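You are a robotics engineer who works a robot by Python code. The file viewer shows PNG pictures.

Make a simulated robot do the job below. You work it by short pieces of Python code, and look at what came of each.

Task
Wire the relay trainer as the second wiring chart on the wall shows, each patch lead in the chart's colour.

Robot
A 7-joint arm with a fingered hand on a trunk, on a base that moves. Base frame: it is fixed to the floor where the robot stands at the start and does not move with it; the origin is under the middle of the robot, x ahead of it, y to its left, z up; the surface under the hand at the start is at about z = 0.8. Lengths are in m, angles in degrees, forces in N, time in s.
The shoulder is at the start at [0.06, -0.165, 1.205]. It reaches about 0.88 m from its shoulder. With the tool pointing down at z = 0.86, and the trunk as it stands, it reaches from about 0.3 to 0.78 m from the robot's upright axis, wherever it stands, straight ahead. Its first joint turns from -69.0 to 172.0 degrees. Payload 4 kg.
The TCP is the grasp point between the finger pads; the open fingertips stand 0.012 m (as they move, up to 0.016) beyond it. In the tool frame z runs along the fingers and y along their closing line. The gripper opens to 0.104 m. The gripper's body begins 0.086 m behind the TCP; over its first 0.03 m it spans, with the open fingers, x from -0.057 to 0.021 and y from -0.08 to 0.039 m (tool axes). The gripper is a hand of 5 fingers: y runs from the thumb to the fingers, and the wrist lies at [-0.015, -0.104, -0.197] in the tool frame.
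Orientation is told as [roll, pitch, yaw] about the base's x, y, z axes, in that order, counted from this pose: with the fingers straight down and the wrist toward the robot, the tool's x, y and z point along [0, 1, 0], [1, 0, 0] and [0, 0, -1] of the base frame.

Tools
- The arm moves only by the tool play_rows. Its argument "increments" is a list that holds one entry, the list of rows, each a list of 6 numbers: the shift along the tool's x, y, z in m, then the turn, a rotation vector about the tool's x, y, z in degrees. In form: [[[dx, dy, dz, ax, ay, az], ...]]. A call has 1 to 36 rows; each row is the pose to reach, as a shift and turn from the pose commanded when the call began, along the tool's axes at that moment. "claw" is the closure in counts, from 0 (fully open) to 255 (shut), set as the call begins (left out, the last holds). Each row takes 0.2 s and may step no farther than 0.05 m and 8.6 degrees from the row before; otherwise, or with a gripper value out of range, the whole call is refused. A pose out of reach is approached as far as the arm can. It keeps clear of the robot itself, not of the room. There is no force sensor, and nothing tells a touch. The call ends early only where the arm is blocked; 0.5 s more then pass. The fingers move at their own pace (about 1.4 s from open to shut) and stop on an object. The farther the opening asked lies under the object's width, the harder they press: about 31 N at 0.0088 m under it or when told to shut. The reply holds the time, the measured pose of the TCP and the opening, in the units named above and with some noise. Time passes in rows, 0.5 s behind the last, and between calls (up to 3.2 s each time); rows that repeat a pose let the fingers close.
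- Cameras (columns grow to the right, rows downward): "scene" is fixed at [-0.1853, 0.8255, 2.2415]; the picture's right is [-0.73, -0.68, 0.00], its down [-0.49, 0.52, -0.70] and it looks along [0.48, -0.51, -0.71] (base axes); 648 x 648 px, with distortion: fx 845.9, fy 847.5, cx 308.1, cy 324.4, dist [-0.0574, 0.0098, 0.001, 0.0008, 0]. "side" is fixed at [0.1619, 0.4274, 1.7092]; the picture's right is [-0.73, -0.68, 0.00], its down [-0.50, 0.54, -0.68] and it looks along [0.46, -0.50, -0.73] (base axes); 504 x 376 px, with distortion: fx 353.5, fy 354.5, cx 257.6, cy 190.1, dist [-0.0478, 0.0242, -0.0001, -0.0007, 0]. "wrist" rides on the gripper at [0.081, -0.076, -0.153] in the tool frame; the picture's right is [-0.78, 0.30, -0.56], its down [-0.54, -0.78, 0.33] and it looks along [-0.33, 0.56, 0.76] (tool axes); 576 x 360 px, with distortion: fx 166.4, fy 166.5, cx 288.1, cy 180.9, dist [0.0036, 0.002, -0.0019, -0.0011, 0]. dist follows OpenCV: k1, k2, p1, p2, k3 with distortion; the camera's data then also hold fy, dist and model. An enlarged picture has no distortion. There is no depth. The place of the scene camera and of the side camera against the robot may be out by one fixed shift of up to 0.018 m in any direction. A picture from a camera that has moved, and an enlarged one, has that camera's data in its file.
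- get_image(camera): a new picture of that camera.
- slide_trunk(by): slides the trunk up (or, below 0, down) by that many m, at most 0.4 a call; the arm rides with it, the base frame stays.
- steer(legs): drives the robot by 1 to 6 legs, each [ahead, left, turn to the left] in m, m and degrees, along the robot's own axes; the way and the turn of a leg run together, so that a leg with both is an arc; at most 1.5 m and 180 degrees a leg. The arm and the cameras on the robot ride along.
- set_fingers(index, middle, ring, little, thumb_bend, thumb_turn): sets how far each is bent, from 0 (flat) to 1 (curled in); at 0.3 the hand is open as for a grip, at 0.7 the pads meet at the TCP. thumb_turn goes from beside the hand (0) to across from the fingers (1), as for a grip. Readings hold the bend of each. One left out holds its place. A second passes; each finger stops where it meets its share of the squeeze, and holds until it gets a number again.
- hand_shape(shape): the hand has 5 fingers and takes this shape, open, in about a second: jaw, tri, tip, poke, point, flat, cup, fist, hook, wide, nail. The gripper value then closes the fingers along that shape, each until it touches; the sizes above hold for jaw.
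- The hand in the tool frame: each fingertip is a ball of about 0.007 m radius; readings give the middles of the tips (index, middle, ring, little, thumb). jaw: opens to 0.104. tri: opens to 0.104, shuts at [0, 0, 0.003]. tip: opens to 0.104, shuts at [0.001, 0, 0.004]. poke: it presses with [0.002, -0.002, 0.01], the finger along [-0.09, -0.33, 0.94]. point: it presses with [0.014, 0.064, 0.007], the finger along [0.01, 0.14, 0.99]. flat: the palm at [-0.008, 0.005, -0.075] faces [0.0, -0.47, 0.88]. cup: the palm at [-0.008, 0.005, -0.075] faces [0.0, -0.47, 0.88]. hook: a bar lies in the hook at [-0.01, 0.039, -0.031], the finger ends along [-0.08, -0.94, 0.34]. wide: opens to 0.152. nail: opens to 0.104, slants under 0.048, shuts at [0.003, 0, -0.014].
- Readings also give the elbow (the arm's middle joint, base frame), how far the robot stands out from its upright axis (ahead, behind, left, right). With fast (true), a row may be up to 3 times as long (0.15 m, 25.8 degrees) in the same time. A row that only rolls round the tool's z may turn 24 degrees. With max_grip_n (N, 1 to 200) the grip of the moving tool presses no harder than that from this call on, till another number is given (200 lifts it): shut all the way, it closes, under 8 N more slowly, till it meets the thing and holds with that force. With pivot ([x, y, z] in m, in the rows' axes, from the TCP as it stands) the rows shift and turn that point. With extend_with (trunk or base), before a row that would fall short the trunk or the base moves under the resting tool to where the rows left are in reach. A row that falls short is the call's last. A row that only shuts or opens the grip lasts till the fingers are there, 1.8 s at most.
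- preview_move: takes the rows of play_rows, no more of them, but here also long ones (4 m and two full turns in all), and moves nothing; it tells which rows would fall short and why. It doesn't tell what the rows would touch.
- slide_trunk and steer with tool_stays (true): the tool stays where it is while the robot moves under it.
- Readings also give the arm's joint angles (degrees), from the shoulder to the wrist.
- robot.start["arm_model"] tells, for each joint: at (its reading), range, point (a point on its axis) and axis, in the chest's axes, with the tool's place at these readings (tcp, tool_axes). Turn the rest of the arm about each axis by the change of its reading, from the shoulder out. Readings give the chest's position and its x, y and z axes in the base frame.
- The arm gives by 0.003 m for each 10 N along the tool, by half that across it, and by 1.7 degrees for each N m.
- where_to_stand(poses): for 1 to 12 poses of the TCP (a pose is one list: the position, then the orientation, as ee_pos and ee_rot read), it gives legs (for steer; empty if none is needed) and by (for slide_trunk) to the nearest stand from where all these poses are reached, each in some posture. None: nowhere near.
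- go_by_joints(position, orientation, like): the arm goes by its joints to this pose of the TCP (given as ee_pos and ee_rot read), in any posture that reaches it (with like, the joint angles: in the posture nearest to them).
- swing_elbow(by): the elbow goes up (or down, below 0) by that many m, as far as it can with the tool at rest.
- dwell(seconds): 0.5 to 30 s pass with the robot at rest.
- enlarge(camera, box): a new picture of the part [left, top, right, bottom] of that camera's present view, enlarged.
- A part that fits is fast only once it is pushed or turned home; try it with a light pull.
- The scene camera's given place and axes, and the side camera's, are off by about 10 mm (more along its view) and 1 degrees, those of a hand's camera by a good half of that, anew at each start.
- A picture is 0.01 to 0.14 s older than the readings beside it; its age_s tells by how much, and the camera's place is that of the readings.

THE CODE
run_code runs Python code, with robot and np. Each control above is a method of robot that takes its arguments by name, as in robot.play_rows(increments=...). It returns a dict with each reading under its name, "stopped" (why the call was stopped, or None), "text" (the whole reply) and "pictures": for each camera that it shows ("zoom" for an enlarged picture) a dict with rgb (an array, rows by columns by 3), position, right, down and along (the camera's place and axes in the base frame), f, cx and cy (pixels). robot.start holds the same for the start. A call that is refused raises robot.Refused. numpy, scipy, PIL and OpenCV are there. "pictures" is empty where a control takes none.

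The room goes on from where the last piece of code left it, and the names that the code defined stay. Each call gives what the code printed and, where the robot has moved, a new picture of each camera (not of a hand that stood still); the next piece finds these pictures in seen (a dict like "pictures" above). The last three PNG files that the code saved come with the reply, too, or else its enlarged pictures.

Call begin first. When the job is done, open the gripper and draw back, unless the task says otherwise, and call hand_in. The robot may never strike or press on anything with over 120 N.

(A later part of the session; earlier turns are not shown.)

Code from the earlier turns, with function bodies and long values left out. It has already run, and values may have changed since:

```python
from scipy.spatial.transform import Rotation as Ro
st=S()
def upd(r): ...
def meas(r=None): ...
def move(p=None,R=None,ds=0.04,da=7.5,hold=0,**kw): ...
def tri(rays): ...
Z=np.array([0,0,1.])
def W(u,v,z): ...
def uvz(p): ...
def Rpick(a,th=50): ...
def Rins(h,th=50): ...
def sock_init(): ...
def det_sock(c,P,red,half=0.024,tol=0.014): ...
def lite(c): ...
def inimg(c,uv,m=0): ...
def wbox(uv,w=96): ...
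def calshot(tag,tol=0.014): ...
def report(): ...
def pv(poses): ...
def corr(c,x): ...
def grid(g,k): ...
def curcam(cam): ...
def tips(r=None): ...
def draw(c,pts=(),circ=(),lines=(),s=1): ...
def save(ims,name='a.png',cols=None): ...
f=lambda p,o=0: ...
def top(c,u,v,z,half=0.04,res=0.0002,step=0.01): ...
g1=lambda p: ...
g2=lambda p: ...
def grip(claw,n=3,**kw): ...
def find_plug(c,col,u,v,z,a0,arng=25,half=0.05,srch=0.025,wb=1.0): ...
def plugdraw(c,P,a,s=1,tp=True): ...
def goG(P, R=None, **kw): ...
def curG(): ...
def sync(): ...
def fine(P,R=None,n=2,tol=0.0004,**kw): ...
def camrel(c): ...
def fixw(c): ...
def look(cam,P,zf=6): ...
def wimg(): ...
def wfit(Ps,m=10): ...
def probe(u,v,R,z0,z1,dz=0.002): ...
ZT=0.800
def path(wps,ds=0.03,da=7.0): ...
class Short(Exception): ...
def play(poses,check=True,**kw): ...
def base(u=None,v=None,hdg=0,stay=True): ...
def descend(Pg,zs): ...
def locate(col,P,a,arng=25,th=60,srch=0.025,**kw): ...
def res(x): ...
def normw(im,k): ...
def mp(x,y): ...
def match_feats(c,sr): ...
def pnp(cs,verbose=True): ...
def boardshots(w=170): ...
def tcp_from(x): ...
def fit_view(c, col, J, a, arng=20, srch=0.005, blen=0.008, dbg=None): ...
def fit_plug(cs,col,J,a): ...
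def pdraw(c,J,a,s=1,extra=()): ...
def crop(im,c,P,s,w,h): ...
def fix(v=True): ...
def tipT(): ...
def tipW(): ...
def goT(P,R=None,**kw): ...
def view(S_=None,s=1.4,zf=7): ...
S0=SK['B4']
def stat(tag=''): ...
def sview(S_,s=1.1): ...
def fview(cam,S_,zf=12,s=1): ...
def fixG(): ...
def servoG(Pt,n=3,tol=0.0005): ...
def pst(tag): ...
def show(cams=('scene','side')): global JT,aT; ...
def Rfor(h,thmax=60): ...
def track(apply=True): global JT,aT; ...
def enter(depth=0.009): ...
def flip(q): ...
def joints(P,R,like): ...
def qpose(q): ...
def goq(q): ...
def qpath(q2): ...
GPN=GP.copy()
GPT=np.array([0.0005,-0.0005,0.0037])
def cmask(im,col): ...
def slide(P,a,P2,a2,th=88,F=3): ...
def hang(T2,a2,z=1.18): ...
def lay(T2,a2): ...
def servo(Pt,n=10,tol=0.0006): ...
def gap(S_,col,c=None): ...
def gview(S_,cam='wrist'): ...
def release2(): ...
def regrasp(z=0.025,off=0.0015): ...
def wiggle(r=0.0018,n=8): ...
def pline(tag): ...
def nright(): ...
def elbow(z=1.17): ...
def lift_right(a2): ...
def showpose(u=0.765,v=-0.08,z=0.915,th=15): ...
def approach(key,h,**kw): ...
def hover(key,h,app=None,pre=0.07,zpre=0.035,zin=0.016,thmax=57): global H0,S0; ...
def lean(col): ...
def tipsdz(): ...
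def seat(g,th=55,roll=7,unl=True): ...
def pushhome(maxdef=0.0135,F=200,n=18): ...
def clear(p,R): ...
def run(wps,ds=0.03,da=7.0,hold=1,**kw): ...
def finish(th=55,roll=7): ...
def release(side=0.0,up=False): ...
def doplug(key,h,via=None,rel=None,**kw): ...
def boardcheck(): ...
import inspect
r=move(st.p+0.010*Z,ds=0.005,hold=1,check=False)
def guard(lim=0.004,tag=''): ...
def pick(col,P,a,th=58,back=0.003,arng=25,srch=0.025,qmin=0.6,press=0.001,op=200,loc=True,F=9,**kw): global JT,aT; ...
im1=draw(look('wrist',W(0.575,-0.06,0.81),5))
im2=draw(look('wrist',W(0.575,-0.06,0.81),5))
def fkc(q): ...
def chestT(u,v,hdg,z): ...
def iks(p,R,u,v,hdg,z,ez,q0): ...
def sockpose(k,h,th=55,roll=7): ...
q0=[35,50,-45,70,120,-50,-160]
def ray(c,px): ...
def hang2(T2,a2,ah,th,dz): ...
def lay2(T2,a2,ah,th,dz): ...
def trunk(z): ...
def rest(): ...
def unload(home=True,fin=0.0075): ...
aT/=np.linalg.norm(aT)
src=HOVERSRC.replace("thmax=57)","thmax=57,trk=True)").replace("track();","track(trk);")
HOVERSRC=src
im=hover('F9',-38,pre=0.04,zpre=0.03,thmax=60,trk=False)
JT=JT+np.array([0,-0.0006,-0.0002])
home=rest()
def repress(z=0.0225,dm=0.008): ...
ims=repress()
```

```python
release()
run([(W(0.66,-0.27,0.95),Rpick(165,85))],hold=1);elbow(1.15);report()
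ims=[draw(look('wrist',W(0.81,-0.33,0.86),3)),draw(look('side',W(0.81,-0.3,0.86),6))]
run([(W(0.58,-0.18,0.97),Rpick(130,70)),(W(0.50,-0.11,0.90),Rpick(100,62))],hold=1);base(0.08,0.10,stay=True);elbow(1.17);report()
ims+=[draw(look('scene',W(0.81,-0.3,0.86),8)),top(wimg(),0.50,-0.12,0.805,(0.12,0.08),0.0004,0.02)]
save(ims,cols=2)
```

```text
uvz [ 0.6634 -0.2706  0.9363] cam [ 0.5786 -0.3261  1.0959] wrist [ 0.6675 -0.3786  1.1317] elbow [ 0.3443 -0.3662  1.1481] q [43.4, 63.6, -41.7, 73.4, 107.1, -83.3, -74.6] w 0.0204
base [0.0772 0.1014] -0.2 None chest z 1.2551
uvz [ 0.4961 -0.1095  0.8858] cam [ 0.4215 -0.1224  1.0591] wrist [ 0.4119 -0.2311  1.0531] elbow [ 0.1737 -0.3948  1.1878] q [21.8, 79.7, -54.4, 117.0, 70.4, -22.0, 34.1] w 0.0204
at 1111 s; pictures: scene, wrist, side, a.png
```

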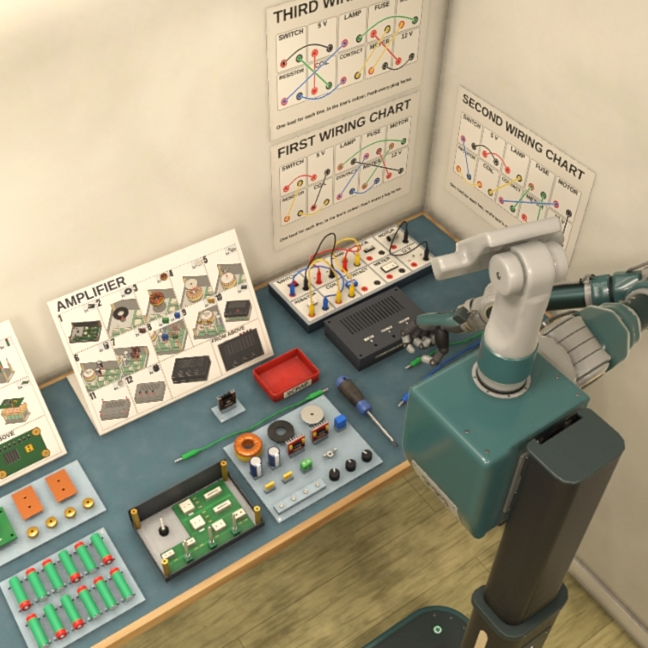

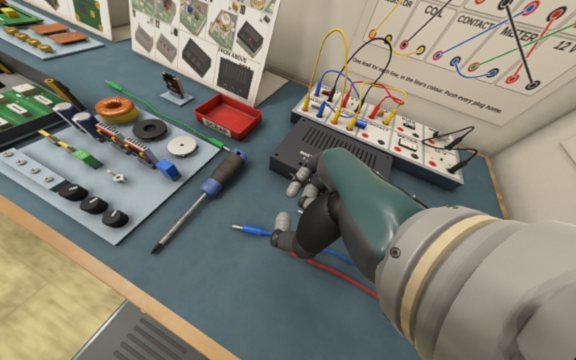

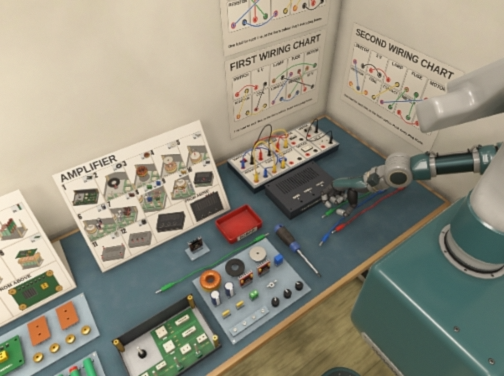

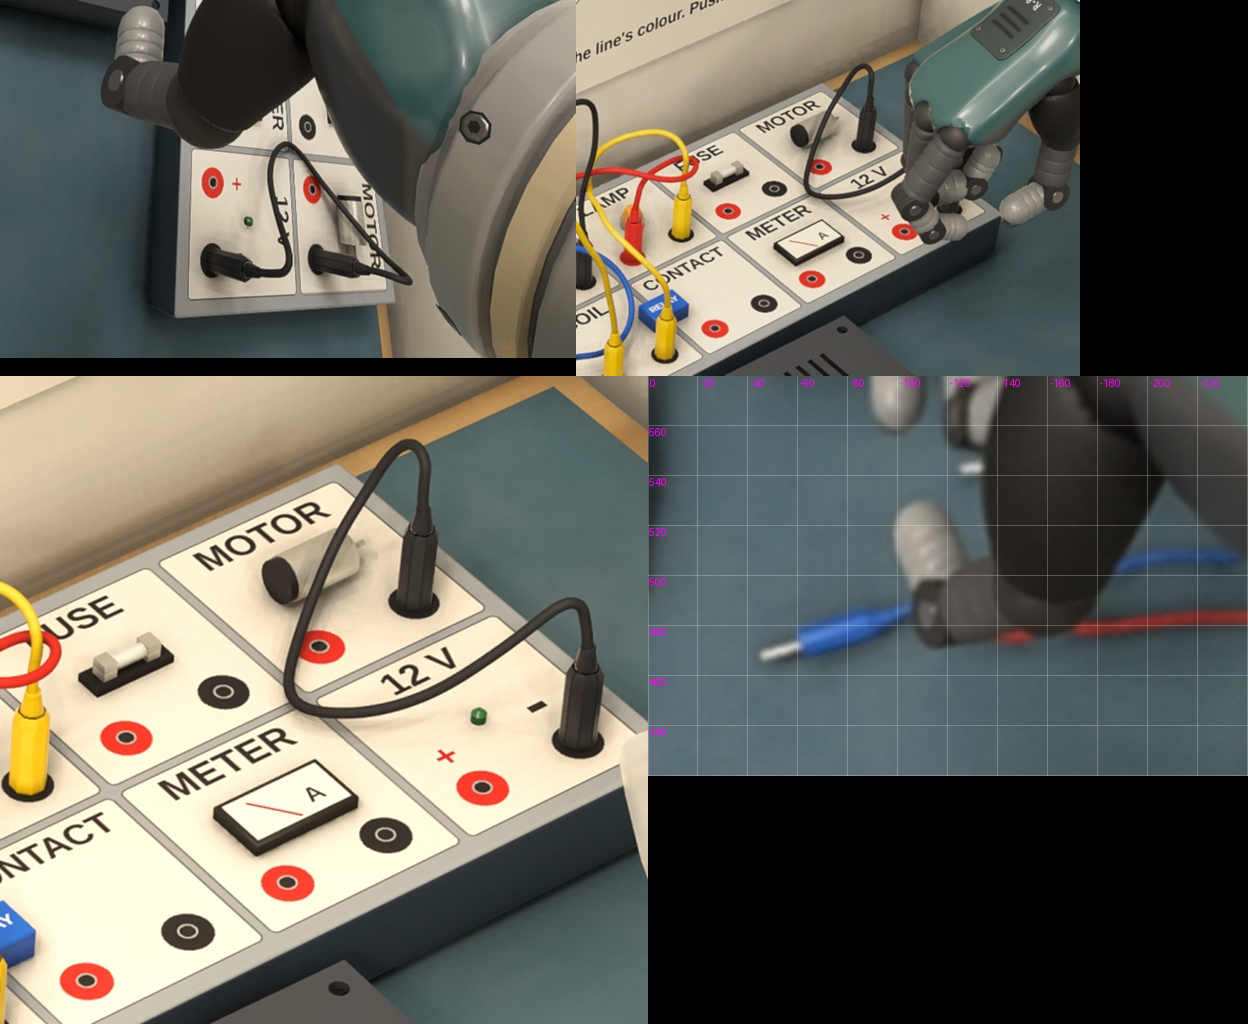

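```python
run([(W(0.56,-0.17,0.97),Rpick(115,70))]);base(0.20,0.10,stay=False)
upd(robot.hand_shape(shape='tip'));GP=GPT;grip(200,2)
run([(W(0.74,-0.27,0.98),Rpick(120,80)),(W(0.80,-0.27,0.96),Rpick(120,85))],hold=2);report()
fix();Pc=W(0.83,-0.335,0.86)
cw=corr(look('wrist',Pc,3),st.x);cs_=look('side',Pc,8)
save([cw['rgb'],cs_['rgb'],wimg()['rgb']])
```

```text
base [0.1981 0.1049] -0.2 None chest z 1.2553
uvz [ 0.8014 -0.2715  0.9637] cam [ 0.702  -0.2522  1.1234] wrist [ 0.7277 -0.3525  1.1583] elbow [ 0.4068 -0.3505  1.1522] q [51.0, 60.0, -45.3, 71.9, 91.4, -62.3, -29.4] w 0.0218
pnp n 52 / 52 med 0.09 dt mm [-1.1 -0.2 -0. ] dr [0.08 0.16 0.02] sd mm [0.38 0.33 0.15]
at 1119 s; pictures: scene, wrist, side, a.png
```

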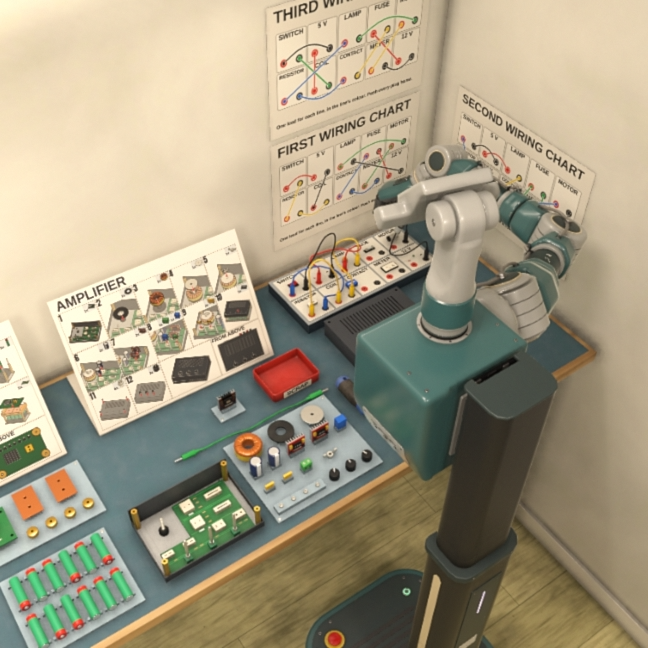

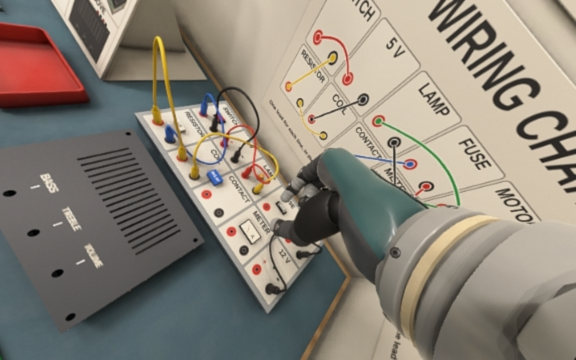

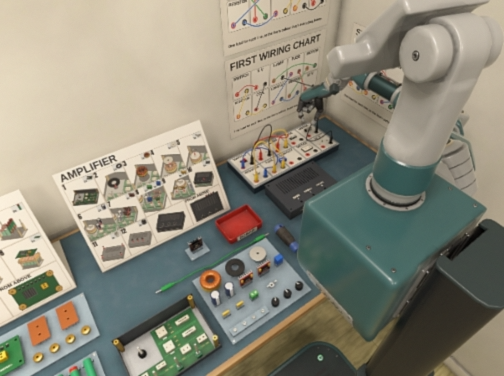

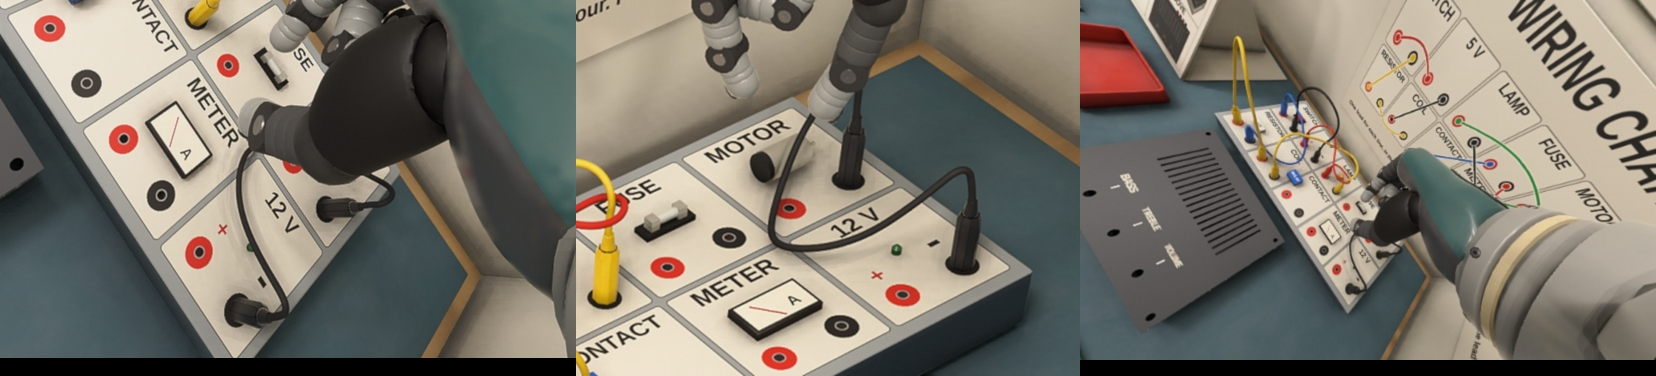

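```python
def dens(pl,n=30):
    pl=np.array(pl,float);return np.concatenate([np.linspace(pl[i],pl[i+1],n) for i in range(len(pl)-1)])
wl=dens([(256,143),(246,156),(240,180),(241,205),(249,235),(263,262),(280,290),(286,308)])
for sp in [(197,238),(215,246),(240,247),(270,242),(300,230),(330,208),(360,183)]:
    rs=[tri([ray(cs_,sp),ray(cw,w)]) for w in wl];i=np.argmin([sum(r[1]) for r in rs]);print(sp,uvz(rs[i][0]).round(3),np.round(rs[i][1],4),wl[i].round())
```

```text
(197, 238) [ 0.837 -0.31   0.838] [0.0001 0.0001] [256. 143.]
(215, 246) [ 0.826 -0.312  0.839] [0. 0.] [246. 156.]
(240, 247) [ 0.815 -0.318  0.843] [0.0001 0.0001] [241. 174.]
(270, 242) [ 0.805 -0.326  0.848] [0. 0.] [241. 198.]
(300, 230) [ 0.796 -0.336  0.857] [0.0001 0.0001] [246. 223.]
(330, 208) [ 0.788 -0.345  0.87 ] [0. 0.] [256. 248.]
(360, 183) [ 0.782 -0.356  0.883] [0. 0.] [272. 276.]
at 1119 s; pictures: none, as the robot has not moved
```

```python
Pc=W(0.812,-0.320,0.8445);Rc_=Rins(22,25)
grip(208,2)
run([(W(0.79,-0.29,0.94),Rpick(170,88)),(Pc+0.035*Z,Rc_)],hold=1);report()
fix();move(st.p+Pc+0.018*Z-fixG(),ds=0.006,hold=1);fix(False)
im1=draw(look('wrist',Pc,4))
move(st.p+Pc-fixG(),ds=0.005,hold=1);guard(0.003);fix(False);print(uvz(fixG()));im2=draw(look('wrist',Pc,4))
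r=grip(255,6,max_grip_n=3);print(r['grip_width'])
move(st.p+0.02*Z,ds=0.005,hold=1);print(st.last['grip_width'])
save([im1,im2,draw(look('wrist',Pc,3))])
```

```text
would fall short: row 13, 14 (row 13: the arm is stretched; short by 0.011 m and 6.0 degrees; the last pose is in reach with the trunk moved by -0.1 m; with extend_with the robot looks for a place from which the rows are in reach)
fingertips at the last pose, as now bent (base frame): [[0.725, -0.463, 0.879], [0.715, -0.486, 0.929], [0.727, -0.487, 0.943], [0.735, -0.486, 0.954], [0.73, -0.496, 0.88]]
Traceback (most recent call last):
  File "code158", line 3, in <module>
    run([(W(0.79,-0.29,0.94),Rpick(170,88)),(Pc+0.035*Z,Rc_)],hold=1);report()
    ~~~^^^^^^^^^^^^^^^^^^^^^^^^^^^^^^^^^^^^^^^^^^^^^^^^^^^^^^^^^^^^^^
  File "code87", line 20, in run
    return _run(wps,ds,da,hold,**kw)
  File "code35", line 20, in run
    if not t.startswith('every row'): print(t);raise Short()
                                               ^^^^^^^^^^^^^
Short
at 1120 s; pictures: scene, wrist, side
```

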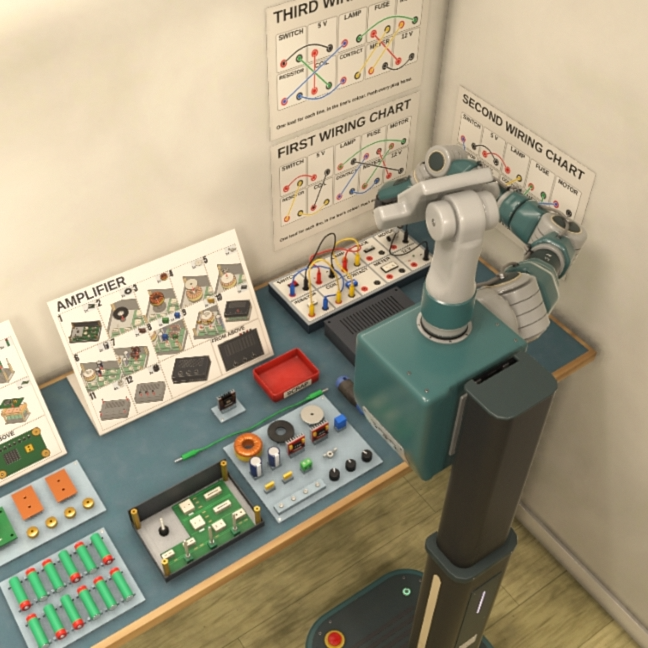

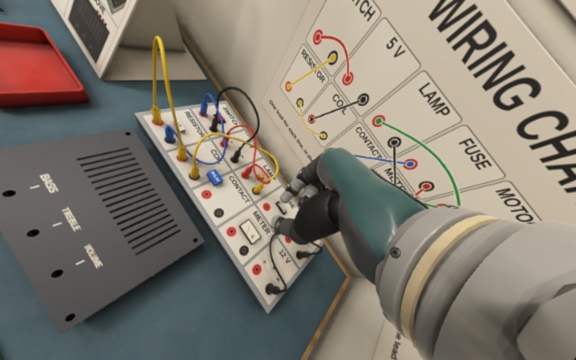

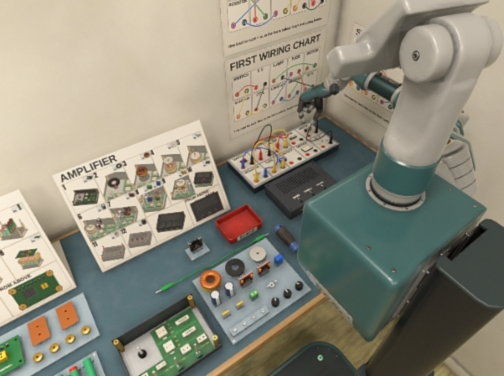

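```python
base(0.28,0.10,stay=True)
run([(W(0.79,-0.29,0.94),Rpick(170,88)),(Pc+0.035*Z,Rc_)],hold=1);report()
fix();move(st.p+Pc+0.018*Z-fixG(),ds=0.006,hold=1);fix(False)
im1=draw(look('wrist',Pc,4))
move(st.p+Pc-fixG(),ds=0.005,hold=1);guard(0.003);fix(False);print(uvz(fixG()));im2=draw(look('wrist',Pc,4))
r=grip(255,6,max_grip_n=3);print(r['grip_width'])
move(st.p+0.02*Z,ds=0.005,hold=1);print(st.last['grip_width'])
save([im1,im2,draw(look('wrist',Pc,3))])
```

```text
base [0.2785 0.0986] -0.2 None chest z 1.2567
uvz [ 0.8107 -0.3199  0.8824] cam [ 0.7115 -0.4421  0.9872] wrist [ 0.7855 -0.4421  1.0676] elbow [ 0.4755 -0.3459  1.1235] q [43.2, 57.7, -41.0, 53.2, 110.5, -88.0, -137.9] w 0.016
Traceback (most recent call last):
  File "code45", line 4, in fix
    cs=boardshots();x,n=pnp(cs,v);p,R=tcp_from(x);st.x=x;st.fx=(p,R);return p,R
  File "code42", line 48, in boardshots
    c=curcam('wrist');Ps=np.array([f[0] for f in FE]);dep=(Ps-c['position'])@c['along'];uv=proj(c,Ps)
  File "code18", line 19, in curcam
    return corr(c,CC['wrist'])
  File "code16", line 5, in corr
    c=dict(c);Rg=Rc_(c);R=Rg@Ro.from_rotvec(x[3:6]).as_matrix()
                 ~~~^^^
TypeError: 'numpy.ndarray' object is not callable
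at 1126 s; pictures: scene, wrist, side
```

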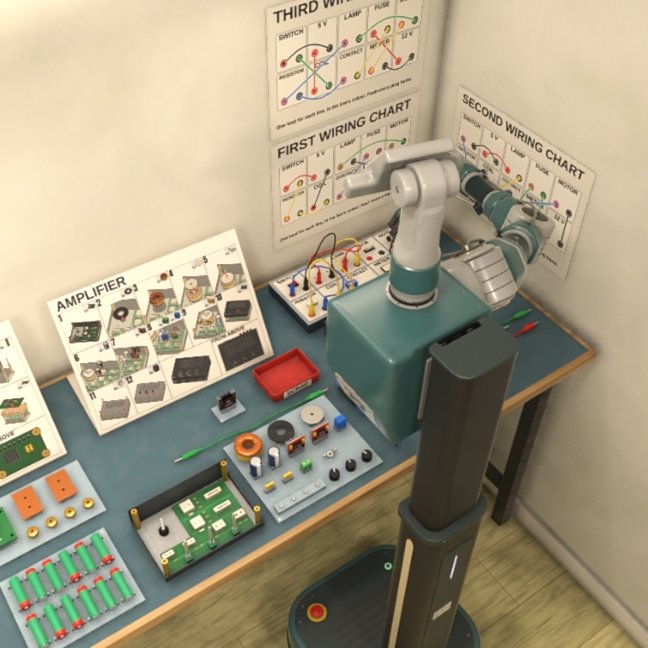

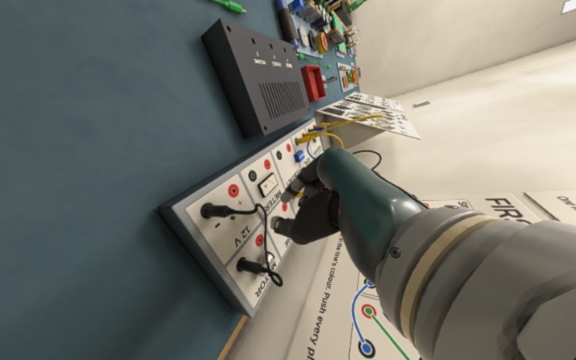

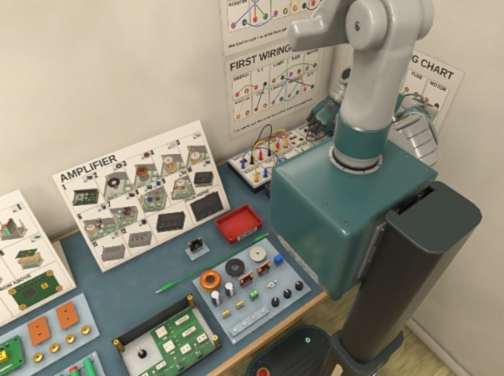

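```python
import linecache
L=linecache.cache['code4'][2];i=[j for j,l in enumerate(L) if l.startswith('def Rc_')][0];j=i+1
while L[j].startswith(' '): j+=1
RCAB=Rc_;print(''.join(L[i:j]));exec(''.join(L[i:j]))
fix();move(st.p+Pc+0.018*Z-fixG(),ds=0.006,hold=1);fix(False)
im1=draw(look('wrist',Pc,4))
move(st.p+Pc-fixG(),ds=0.005,hold=1);guard(0.003);fix(False);print(uvz(fixG()));im2=draw(look('wrist',Pc,4))
r=grip(255,6,max_grip_n=3);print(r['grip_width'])
move(st.p+0.02*Z,ds=0.005,hold=1);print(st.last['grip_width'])
save([im1,im2,draw(look('wrist',Pc,3))])
```

```text
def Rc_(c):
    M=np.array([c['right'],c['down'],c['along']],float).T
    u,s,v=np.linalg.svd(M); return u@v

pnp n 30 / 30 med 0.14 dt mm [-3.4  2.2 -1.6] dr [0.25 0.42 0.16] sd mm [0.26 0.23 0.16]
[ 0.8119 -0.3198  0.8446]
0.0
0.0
at 1131 s; pictures: scene, wrist, side, a.png
```

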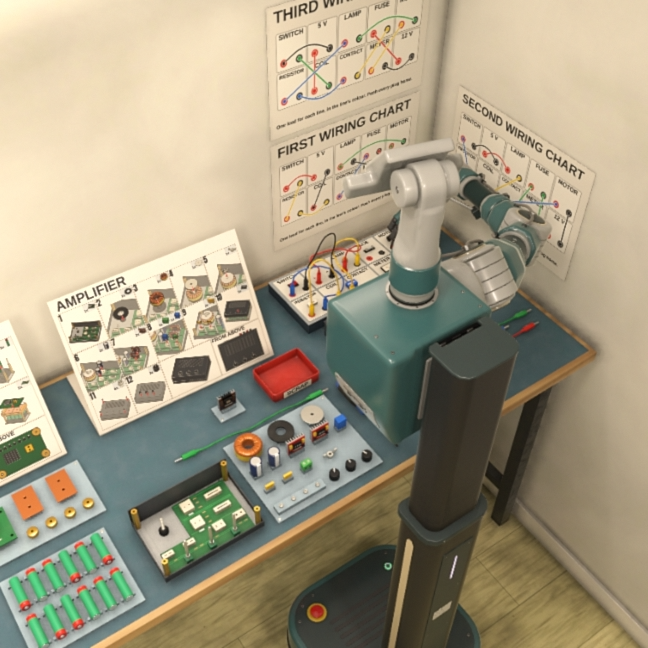

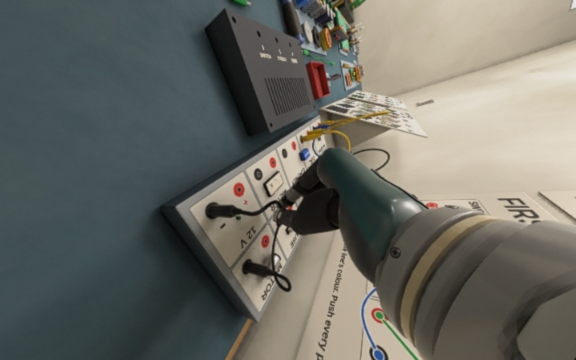

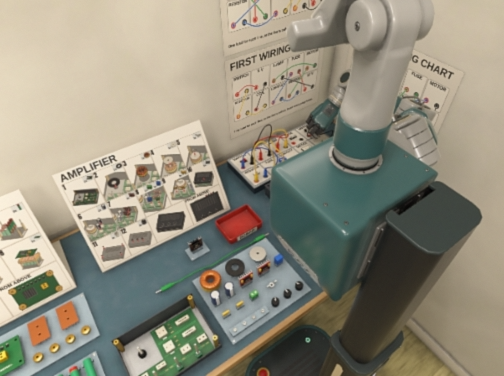

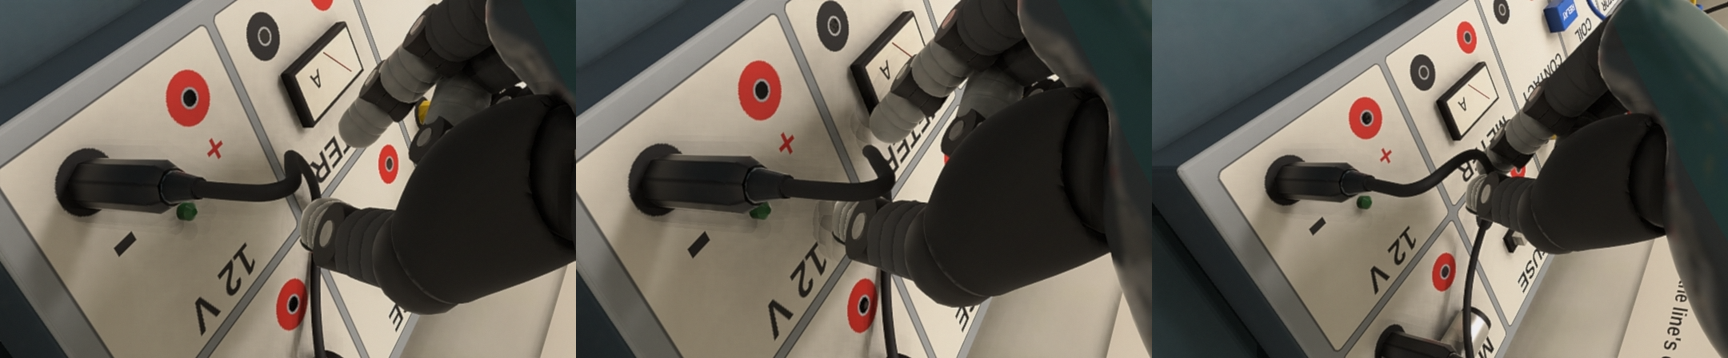

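```python
run([(W(0.813,-0.325,0.90),Rins(10,25)),(W(0.813,-0.36,0.945),Rins(-15,25))],ds=0.008,da=3);im1=draw(look('wrist',curG(),2.5))
run([(W(0.813,-0.41,0.94),Rins(-45,28)),(W(0.813,-0.445,0.895),Rins(-55,30))],ds=0.008,da=3);report();im2=draw(look('wrist',curG(),2.5))
save([im1,im2])
```

```text
uvz [ 0.8125 -0.4445  0.8974] cam [ 0.6657 -0.3683  0.9891] wrist [ 0.678  -0.4343  1.0754] elbow [ 0.376  -0.3986  1.1912] q [22.4, 79.6, -42.2, 81.0, 89.5, -23.4, -52.6] w 0.0
at 1139 s; pictures: scene, wrist, side, a.png
```

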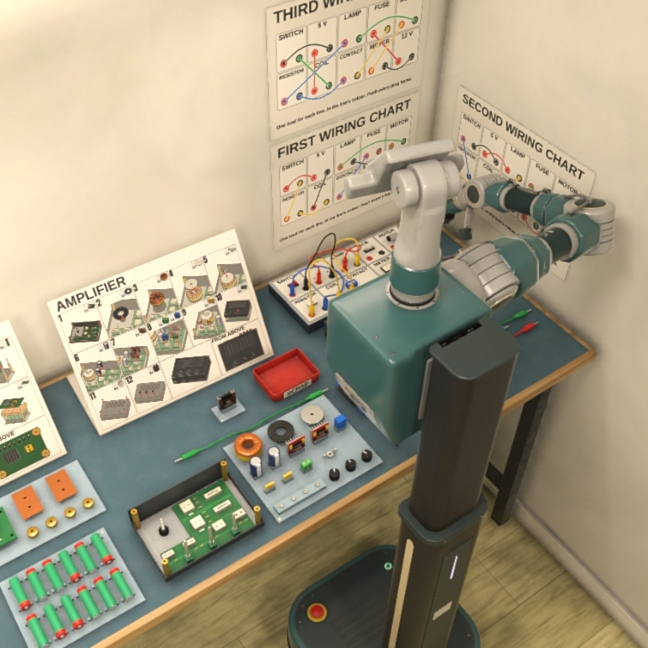

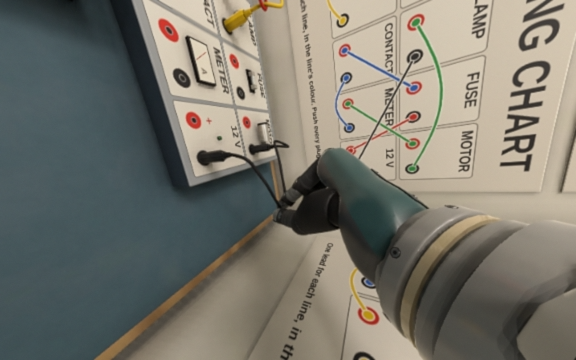

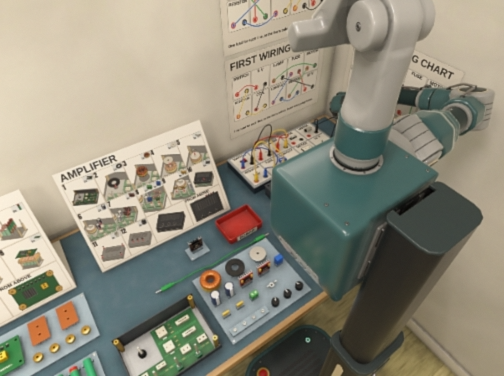

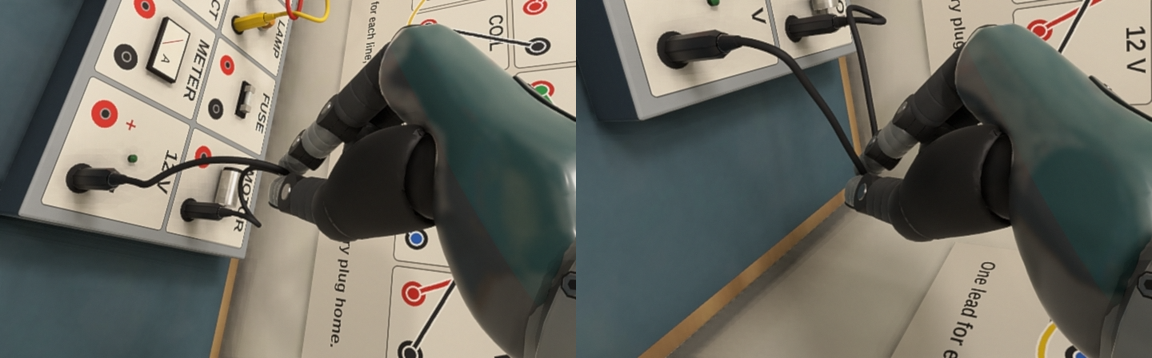

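```python
run([(W(0.813,-0.45,0.882),None)],ds=0.006)
grip(195,5,max_grip_n=200)
run([(W(0.81,-0.445,0.93),None),(W(0.78,-0.40,0.98),Rins(-45,25))],ds=0.012,hold=4)
base(0.20,0.10,stay=True)
run([(W(0.68,-0.28,0.99),Rpick(150,88))],hold=3);report()
save([draw(look('wrist',W(0.81,-0.37,0.86),3)),draw(look('side',W(0.81,-0.35,0.86),6))])
```

```text
base [0.1986 0.0968] -0.2 None chest z 1.2573
uvz [ 0.6801 -0.2819  0.9927] cam [ 0.5769 -0.3094  1.1487] wrist [ 0.6473 -0.3823  1.1894] elbow [ 0.3263 -0.396   1.1921] q [35.7, 76.7, -35.7, 89.0, 110.7, -70.8, -58.1] w 0.0269
at 1150 s; pictures: scene, wrist, side, a.png
```

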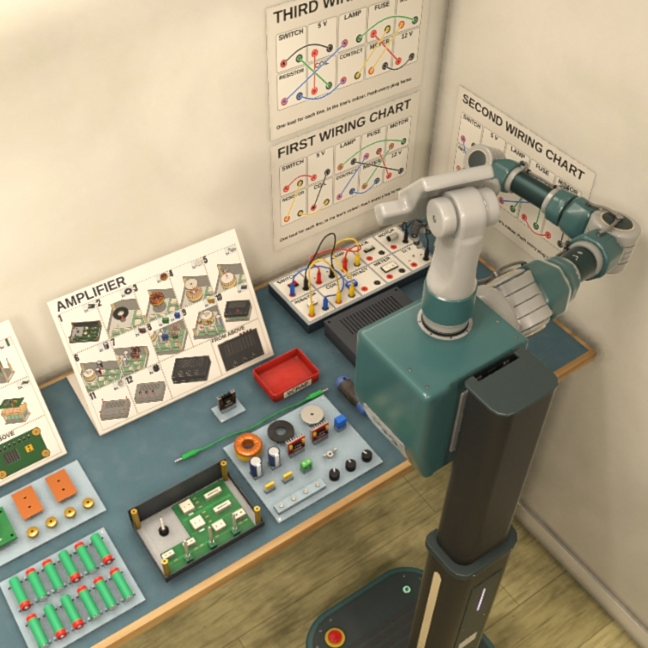

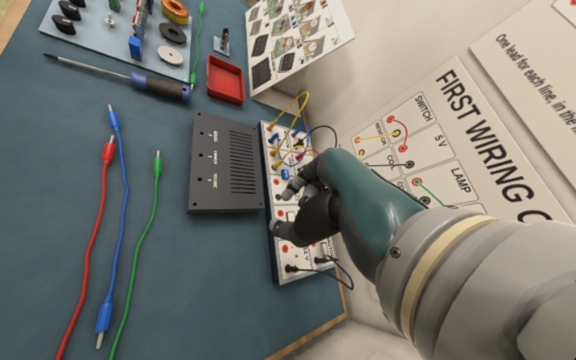

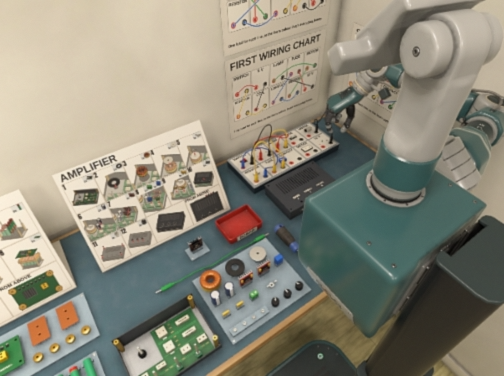

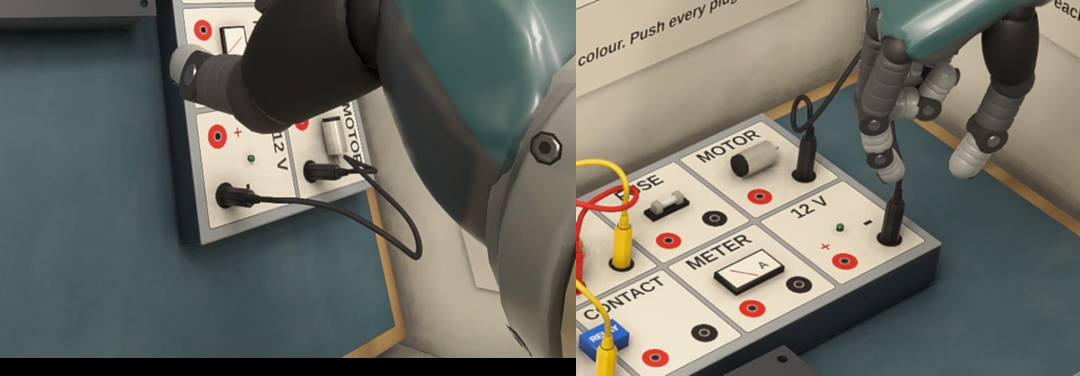

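```python
upd(robot.hand_shape(shape='nail'));GP=GPN;grip(200,2)
run([(W(0.60,-0.15,0.97),Rpick(120,70))]);base(0.08,0.10,stay=False);elbow(1.17)
try:
    ok=pick('blue',W(0.476,-0.075,ZT+0.005),106,back=0.004,press=0.0);print(ok);report()
finally: save(st.ims,cols=2)
```

```text
base [0.0752 0.102 ] 0.1 None chest z 1.2564
plug [ 0.4774 -0.0749  0.805 ] 107.0 0.96
relook [0.0019 0.0004 0.    ] 109.0 0.98
down: tips over axis [2.7088 3.1671]
widths 0.0057 0.0049 0.0049
True
uvz [ 0.479  -0.072   0.8109] cam [ 0.4094 -0.1053  0.9835] wrist [ 0.4129 -0.2137  0.9702] elbow [ 0.1915 -0.3825  1.1306] q [24.3, 72.3, -64.2, 110.1, 84.6, -16.7, 13.1] w 0.0049
at 1169 s; pictures: scene, wrist, side, a.png
```

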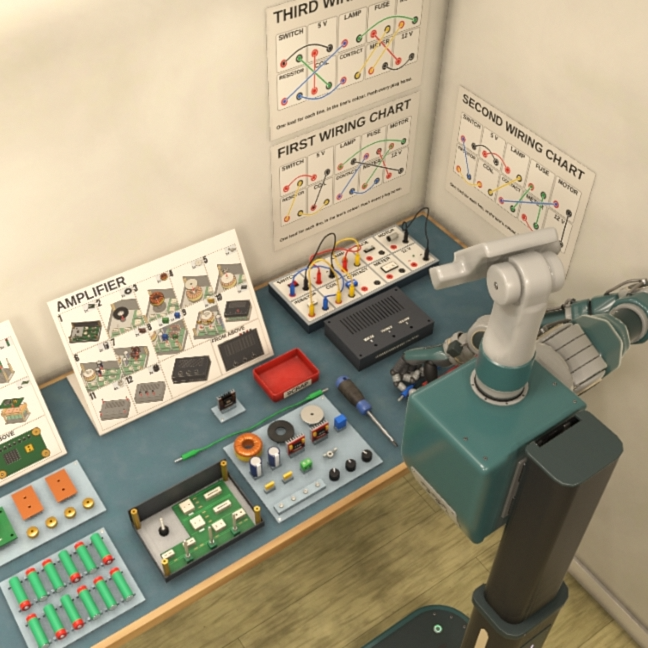

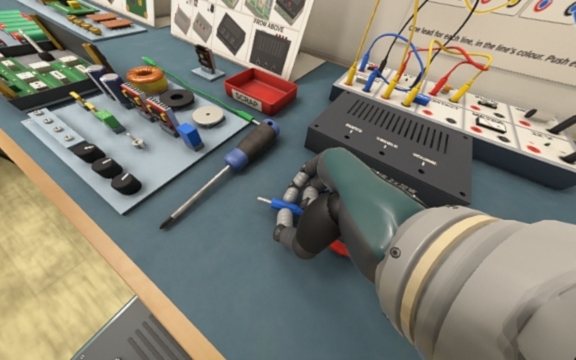

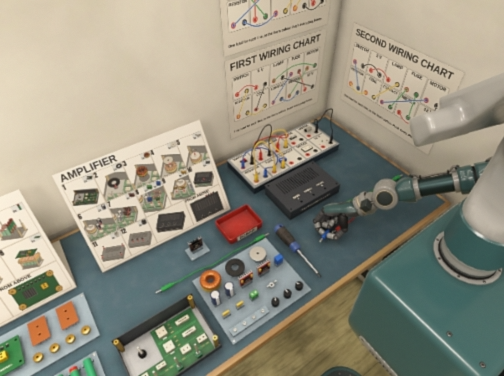

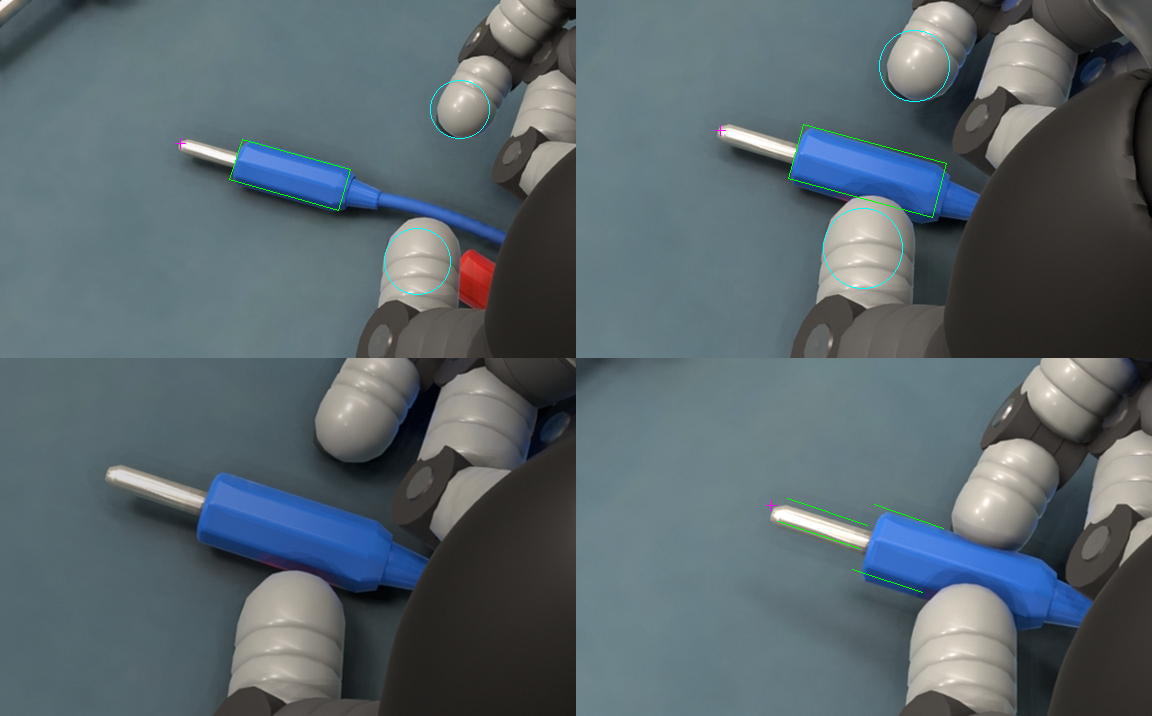

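```python
lift_right(145);base(0.18,0.10,stay=False);elbow(1.2)
T2=(0.625,-0.125)
im=hang(T2,148);lay(T2,148);showpose(0.75,-0.20);ims=show();save(ims+[draw(look('side',W(0.74,-0.17,0.87),3.5))])
```

```text
base [0.1868 0.1006] 0.2 None chest z 1.2363
uvz [ 0.7566 -0.1995  0.9036] cam [ 0.639  -0.2757  1.0306] wrist [ 0.7205 -0.3033  1.098 ] elbow [ 0.4015 -0.3361  1.1018] q [44.8, 54.8, -42.0, 75.3, 100.0, -73.6, -90.5] w 0.0053
pnp n 34 / 34 med 0.09 dt mm [-3.3  2.3  0.1] dr [0.22 0.3  0.11] sd mm [0.34 0.25 0.14]
fit q [1.26, 1.31, 1.39] res mm [0.03 0.12 0.1 ] ang res [ 0.  -0.5  0.5]
JT [ 0.0182 -0.0012 -0.0047] theta 71.4 yaw -0.5 lever 17.5 off [-1.3 -0.6  3.9] w 0.0053
at 1187 s; pictures: scene, wrist, side, a.png
```

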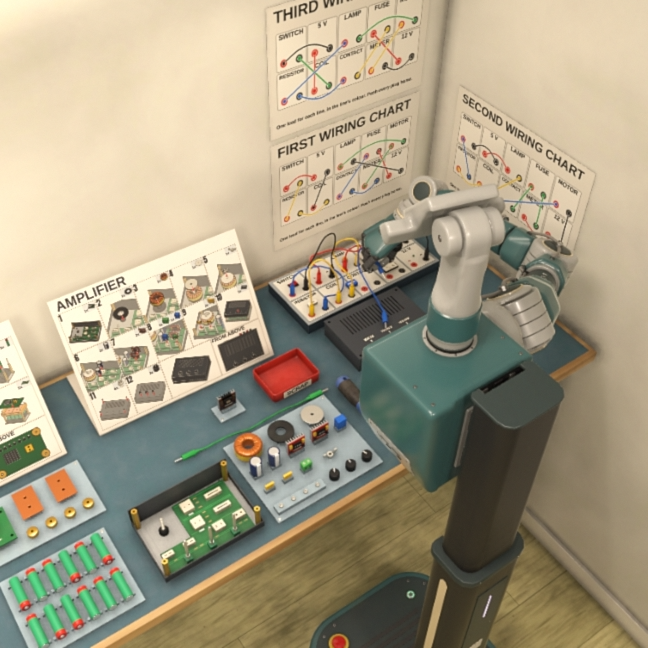

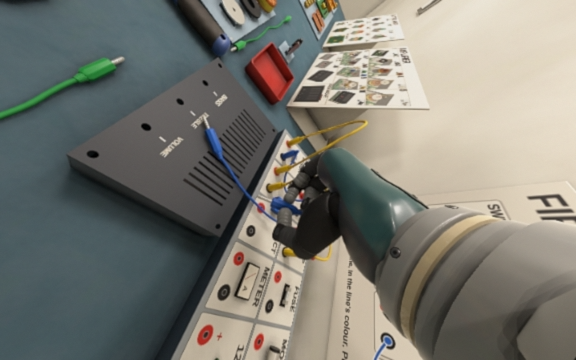

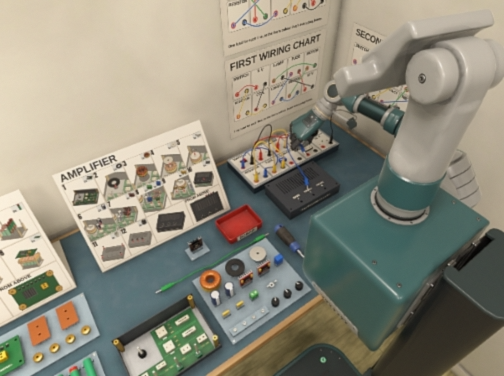

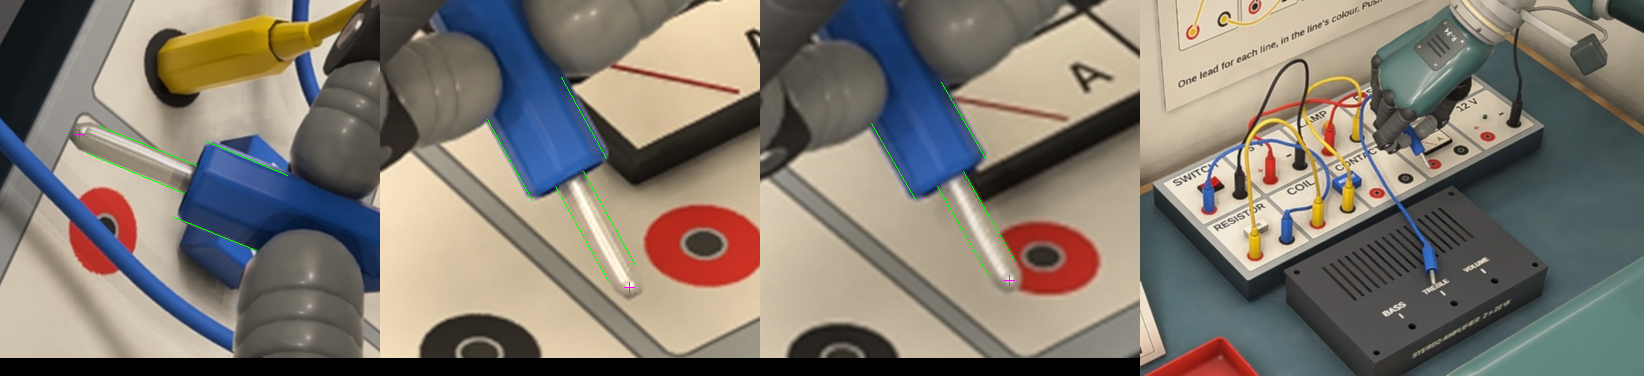

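```python
GAPSRC=inspect.getsource(gap).replace("pr=m[(np.abs(t)>0.0025)&(np.abs(t)<0.004)].mean(0)","pr=m[(np.abs(t)<0.001) if st.center else (np.abs(t)>0.0025)&(np.abs(t)<0.004)].mean(0)");exec(GAPSRC);st.center=True
base(0.22,0.10,stay=True)
run([(W(0.725,-0.21,0.905),Rins(10,35))],da=6);elbow(1.07)
im=hover('F4',20,pre=0.04,zpre=0.03,thmax=58,trk=False)
save([im.resize((864,537)),draw(look('wrist',S0,2.5))])
```

```text
base [0.2135 0.0958] 0.1 None chest z 1.2364
uvz [ 0.7874 -0.1762  0.8691] cam [ 0.6515 -0.307   0.8821] wrist [ 0.6745 -0.3288  0.9867] elbow [ 0.3534 -0.3079  1.006 ] q [14.1, 45.2, -9.6, 78.9, 108.3, -65.5, -147.5] w 0.0048
pnp n 21 / 21 med 0.15 dt mm [-3.8  1.6  0. ] dr [0.28 0.38 0.01] sd mm [0.16 0.14 0.15]
track q 1.24 pitch,yaw [4.6 0.4] ty,tn,slip mm [-0.  0.  0.]
pnp n 21 / 21 med 0.16 dt mm [-3.8  1.6 -0. ] dr [0.28 0.39 0.01] sd mm [0.16 0.14 0.15]
 servo [[1.0, 1.7, -1.2], [-0.1, 0.7, -0.3]]
at 1196 s; pictures: scene, wrist, side, a.png
```

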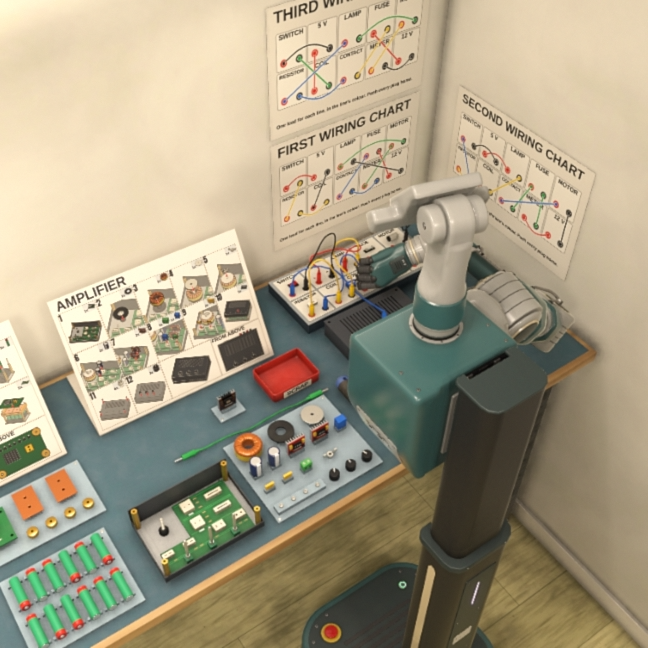

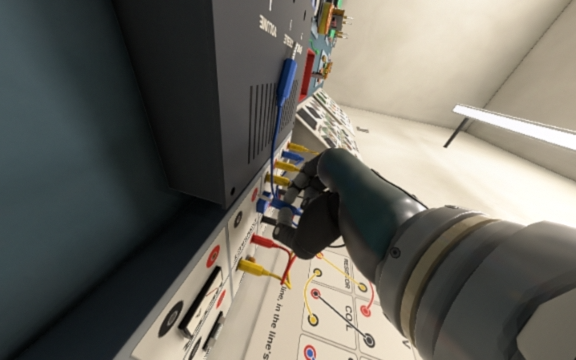

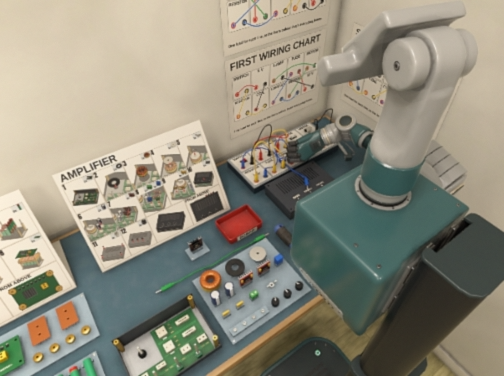

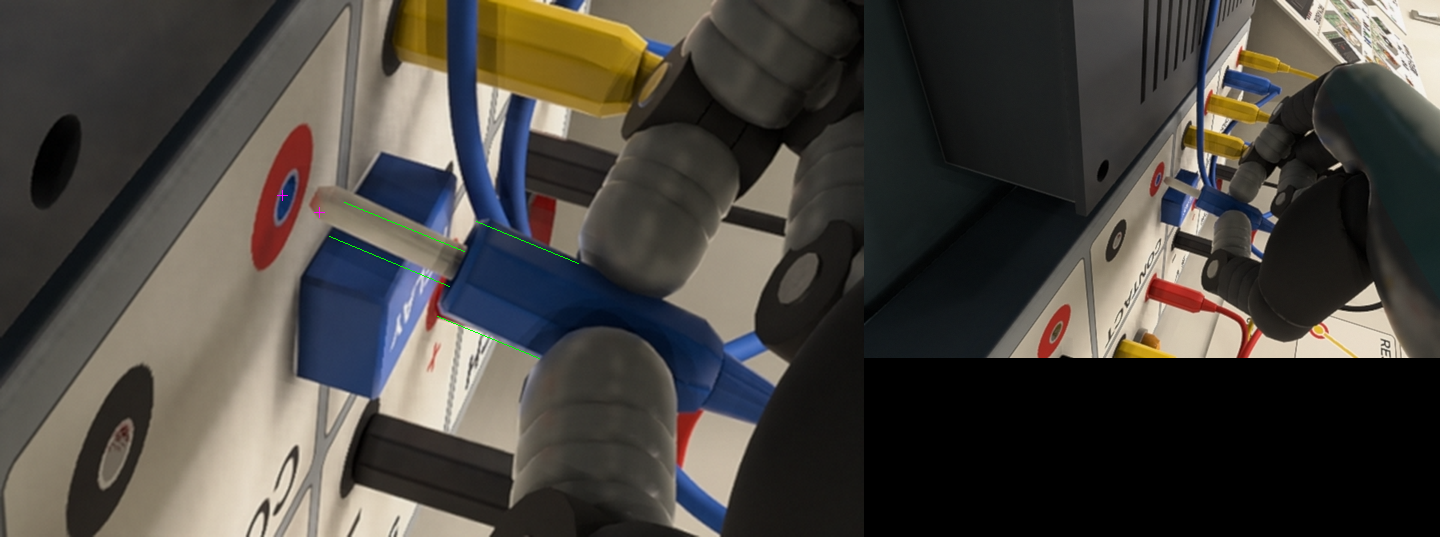

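```python
def adjust(pitch=0,yaw=0,dy=0):
    global JT,aT
    lev=(JT-GP)@aT;C=JT-lev*aT;nn=np.cross(aT,[0,1,0])
    a=Ro.from_rotvec(np.radians(pitch)*np.array([0,1,0])+np.radians(yaw)*nn).apply(aT);JT=C+a*lev+np.array([0,dy,0]);aT=a
adjust(3.2,0.7)
fix();servo(S0+0.003*Z,n=3);im=view(S0,1.5).resize((576,358))
servo(S0+0.002*Z);g=enter();save([im,sview(S0,1.5).resize((576,358)),gview(S0)])
```

```text
pnp n 27 / 27 med 0.12 dt mm [-4.1  0.4 -1.5] dr [ 0.2   0.43 -0.09] sd mm [0.12 0.12 0.09]
pnp n 27 / 27 med 0.12 dt mm [-4.1  0.4 -1.5] dr [ 0.2   0.43 -0.09] sd mm [0.12 0.12 0.09]
 servo [[1.8, 0.9, -0.8], [0.1, -0.6, -0.4], [-0.1, 0.2, -0.3]]
pnp n 20 / 20 med 0.17 dt mm [-5.4  2.6 -0. ] dr [ 0.24  0.34 -0.04] sd mm [0.16 0.16 0.16]
 servo [[-0.1, 0.2, -1.3], [-0.5, -0.6, -1.5], [-0.3, -0.6, -0.5], [0.2, -1.0, -0.8], [0.2, -0.7, -0.7], [-0.2, 0.1, 0.1]]
entered: gap 9.1 G-S [-3.2 -1.1 25.9] cmd-meas [ 1.4 -0.5 -1.6] 0.0046
at 1203 s; pictures: scene, wrist, side, a.png
```

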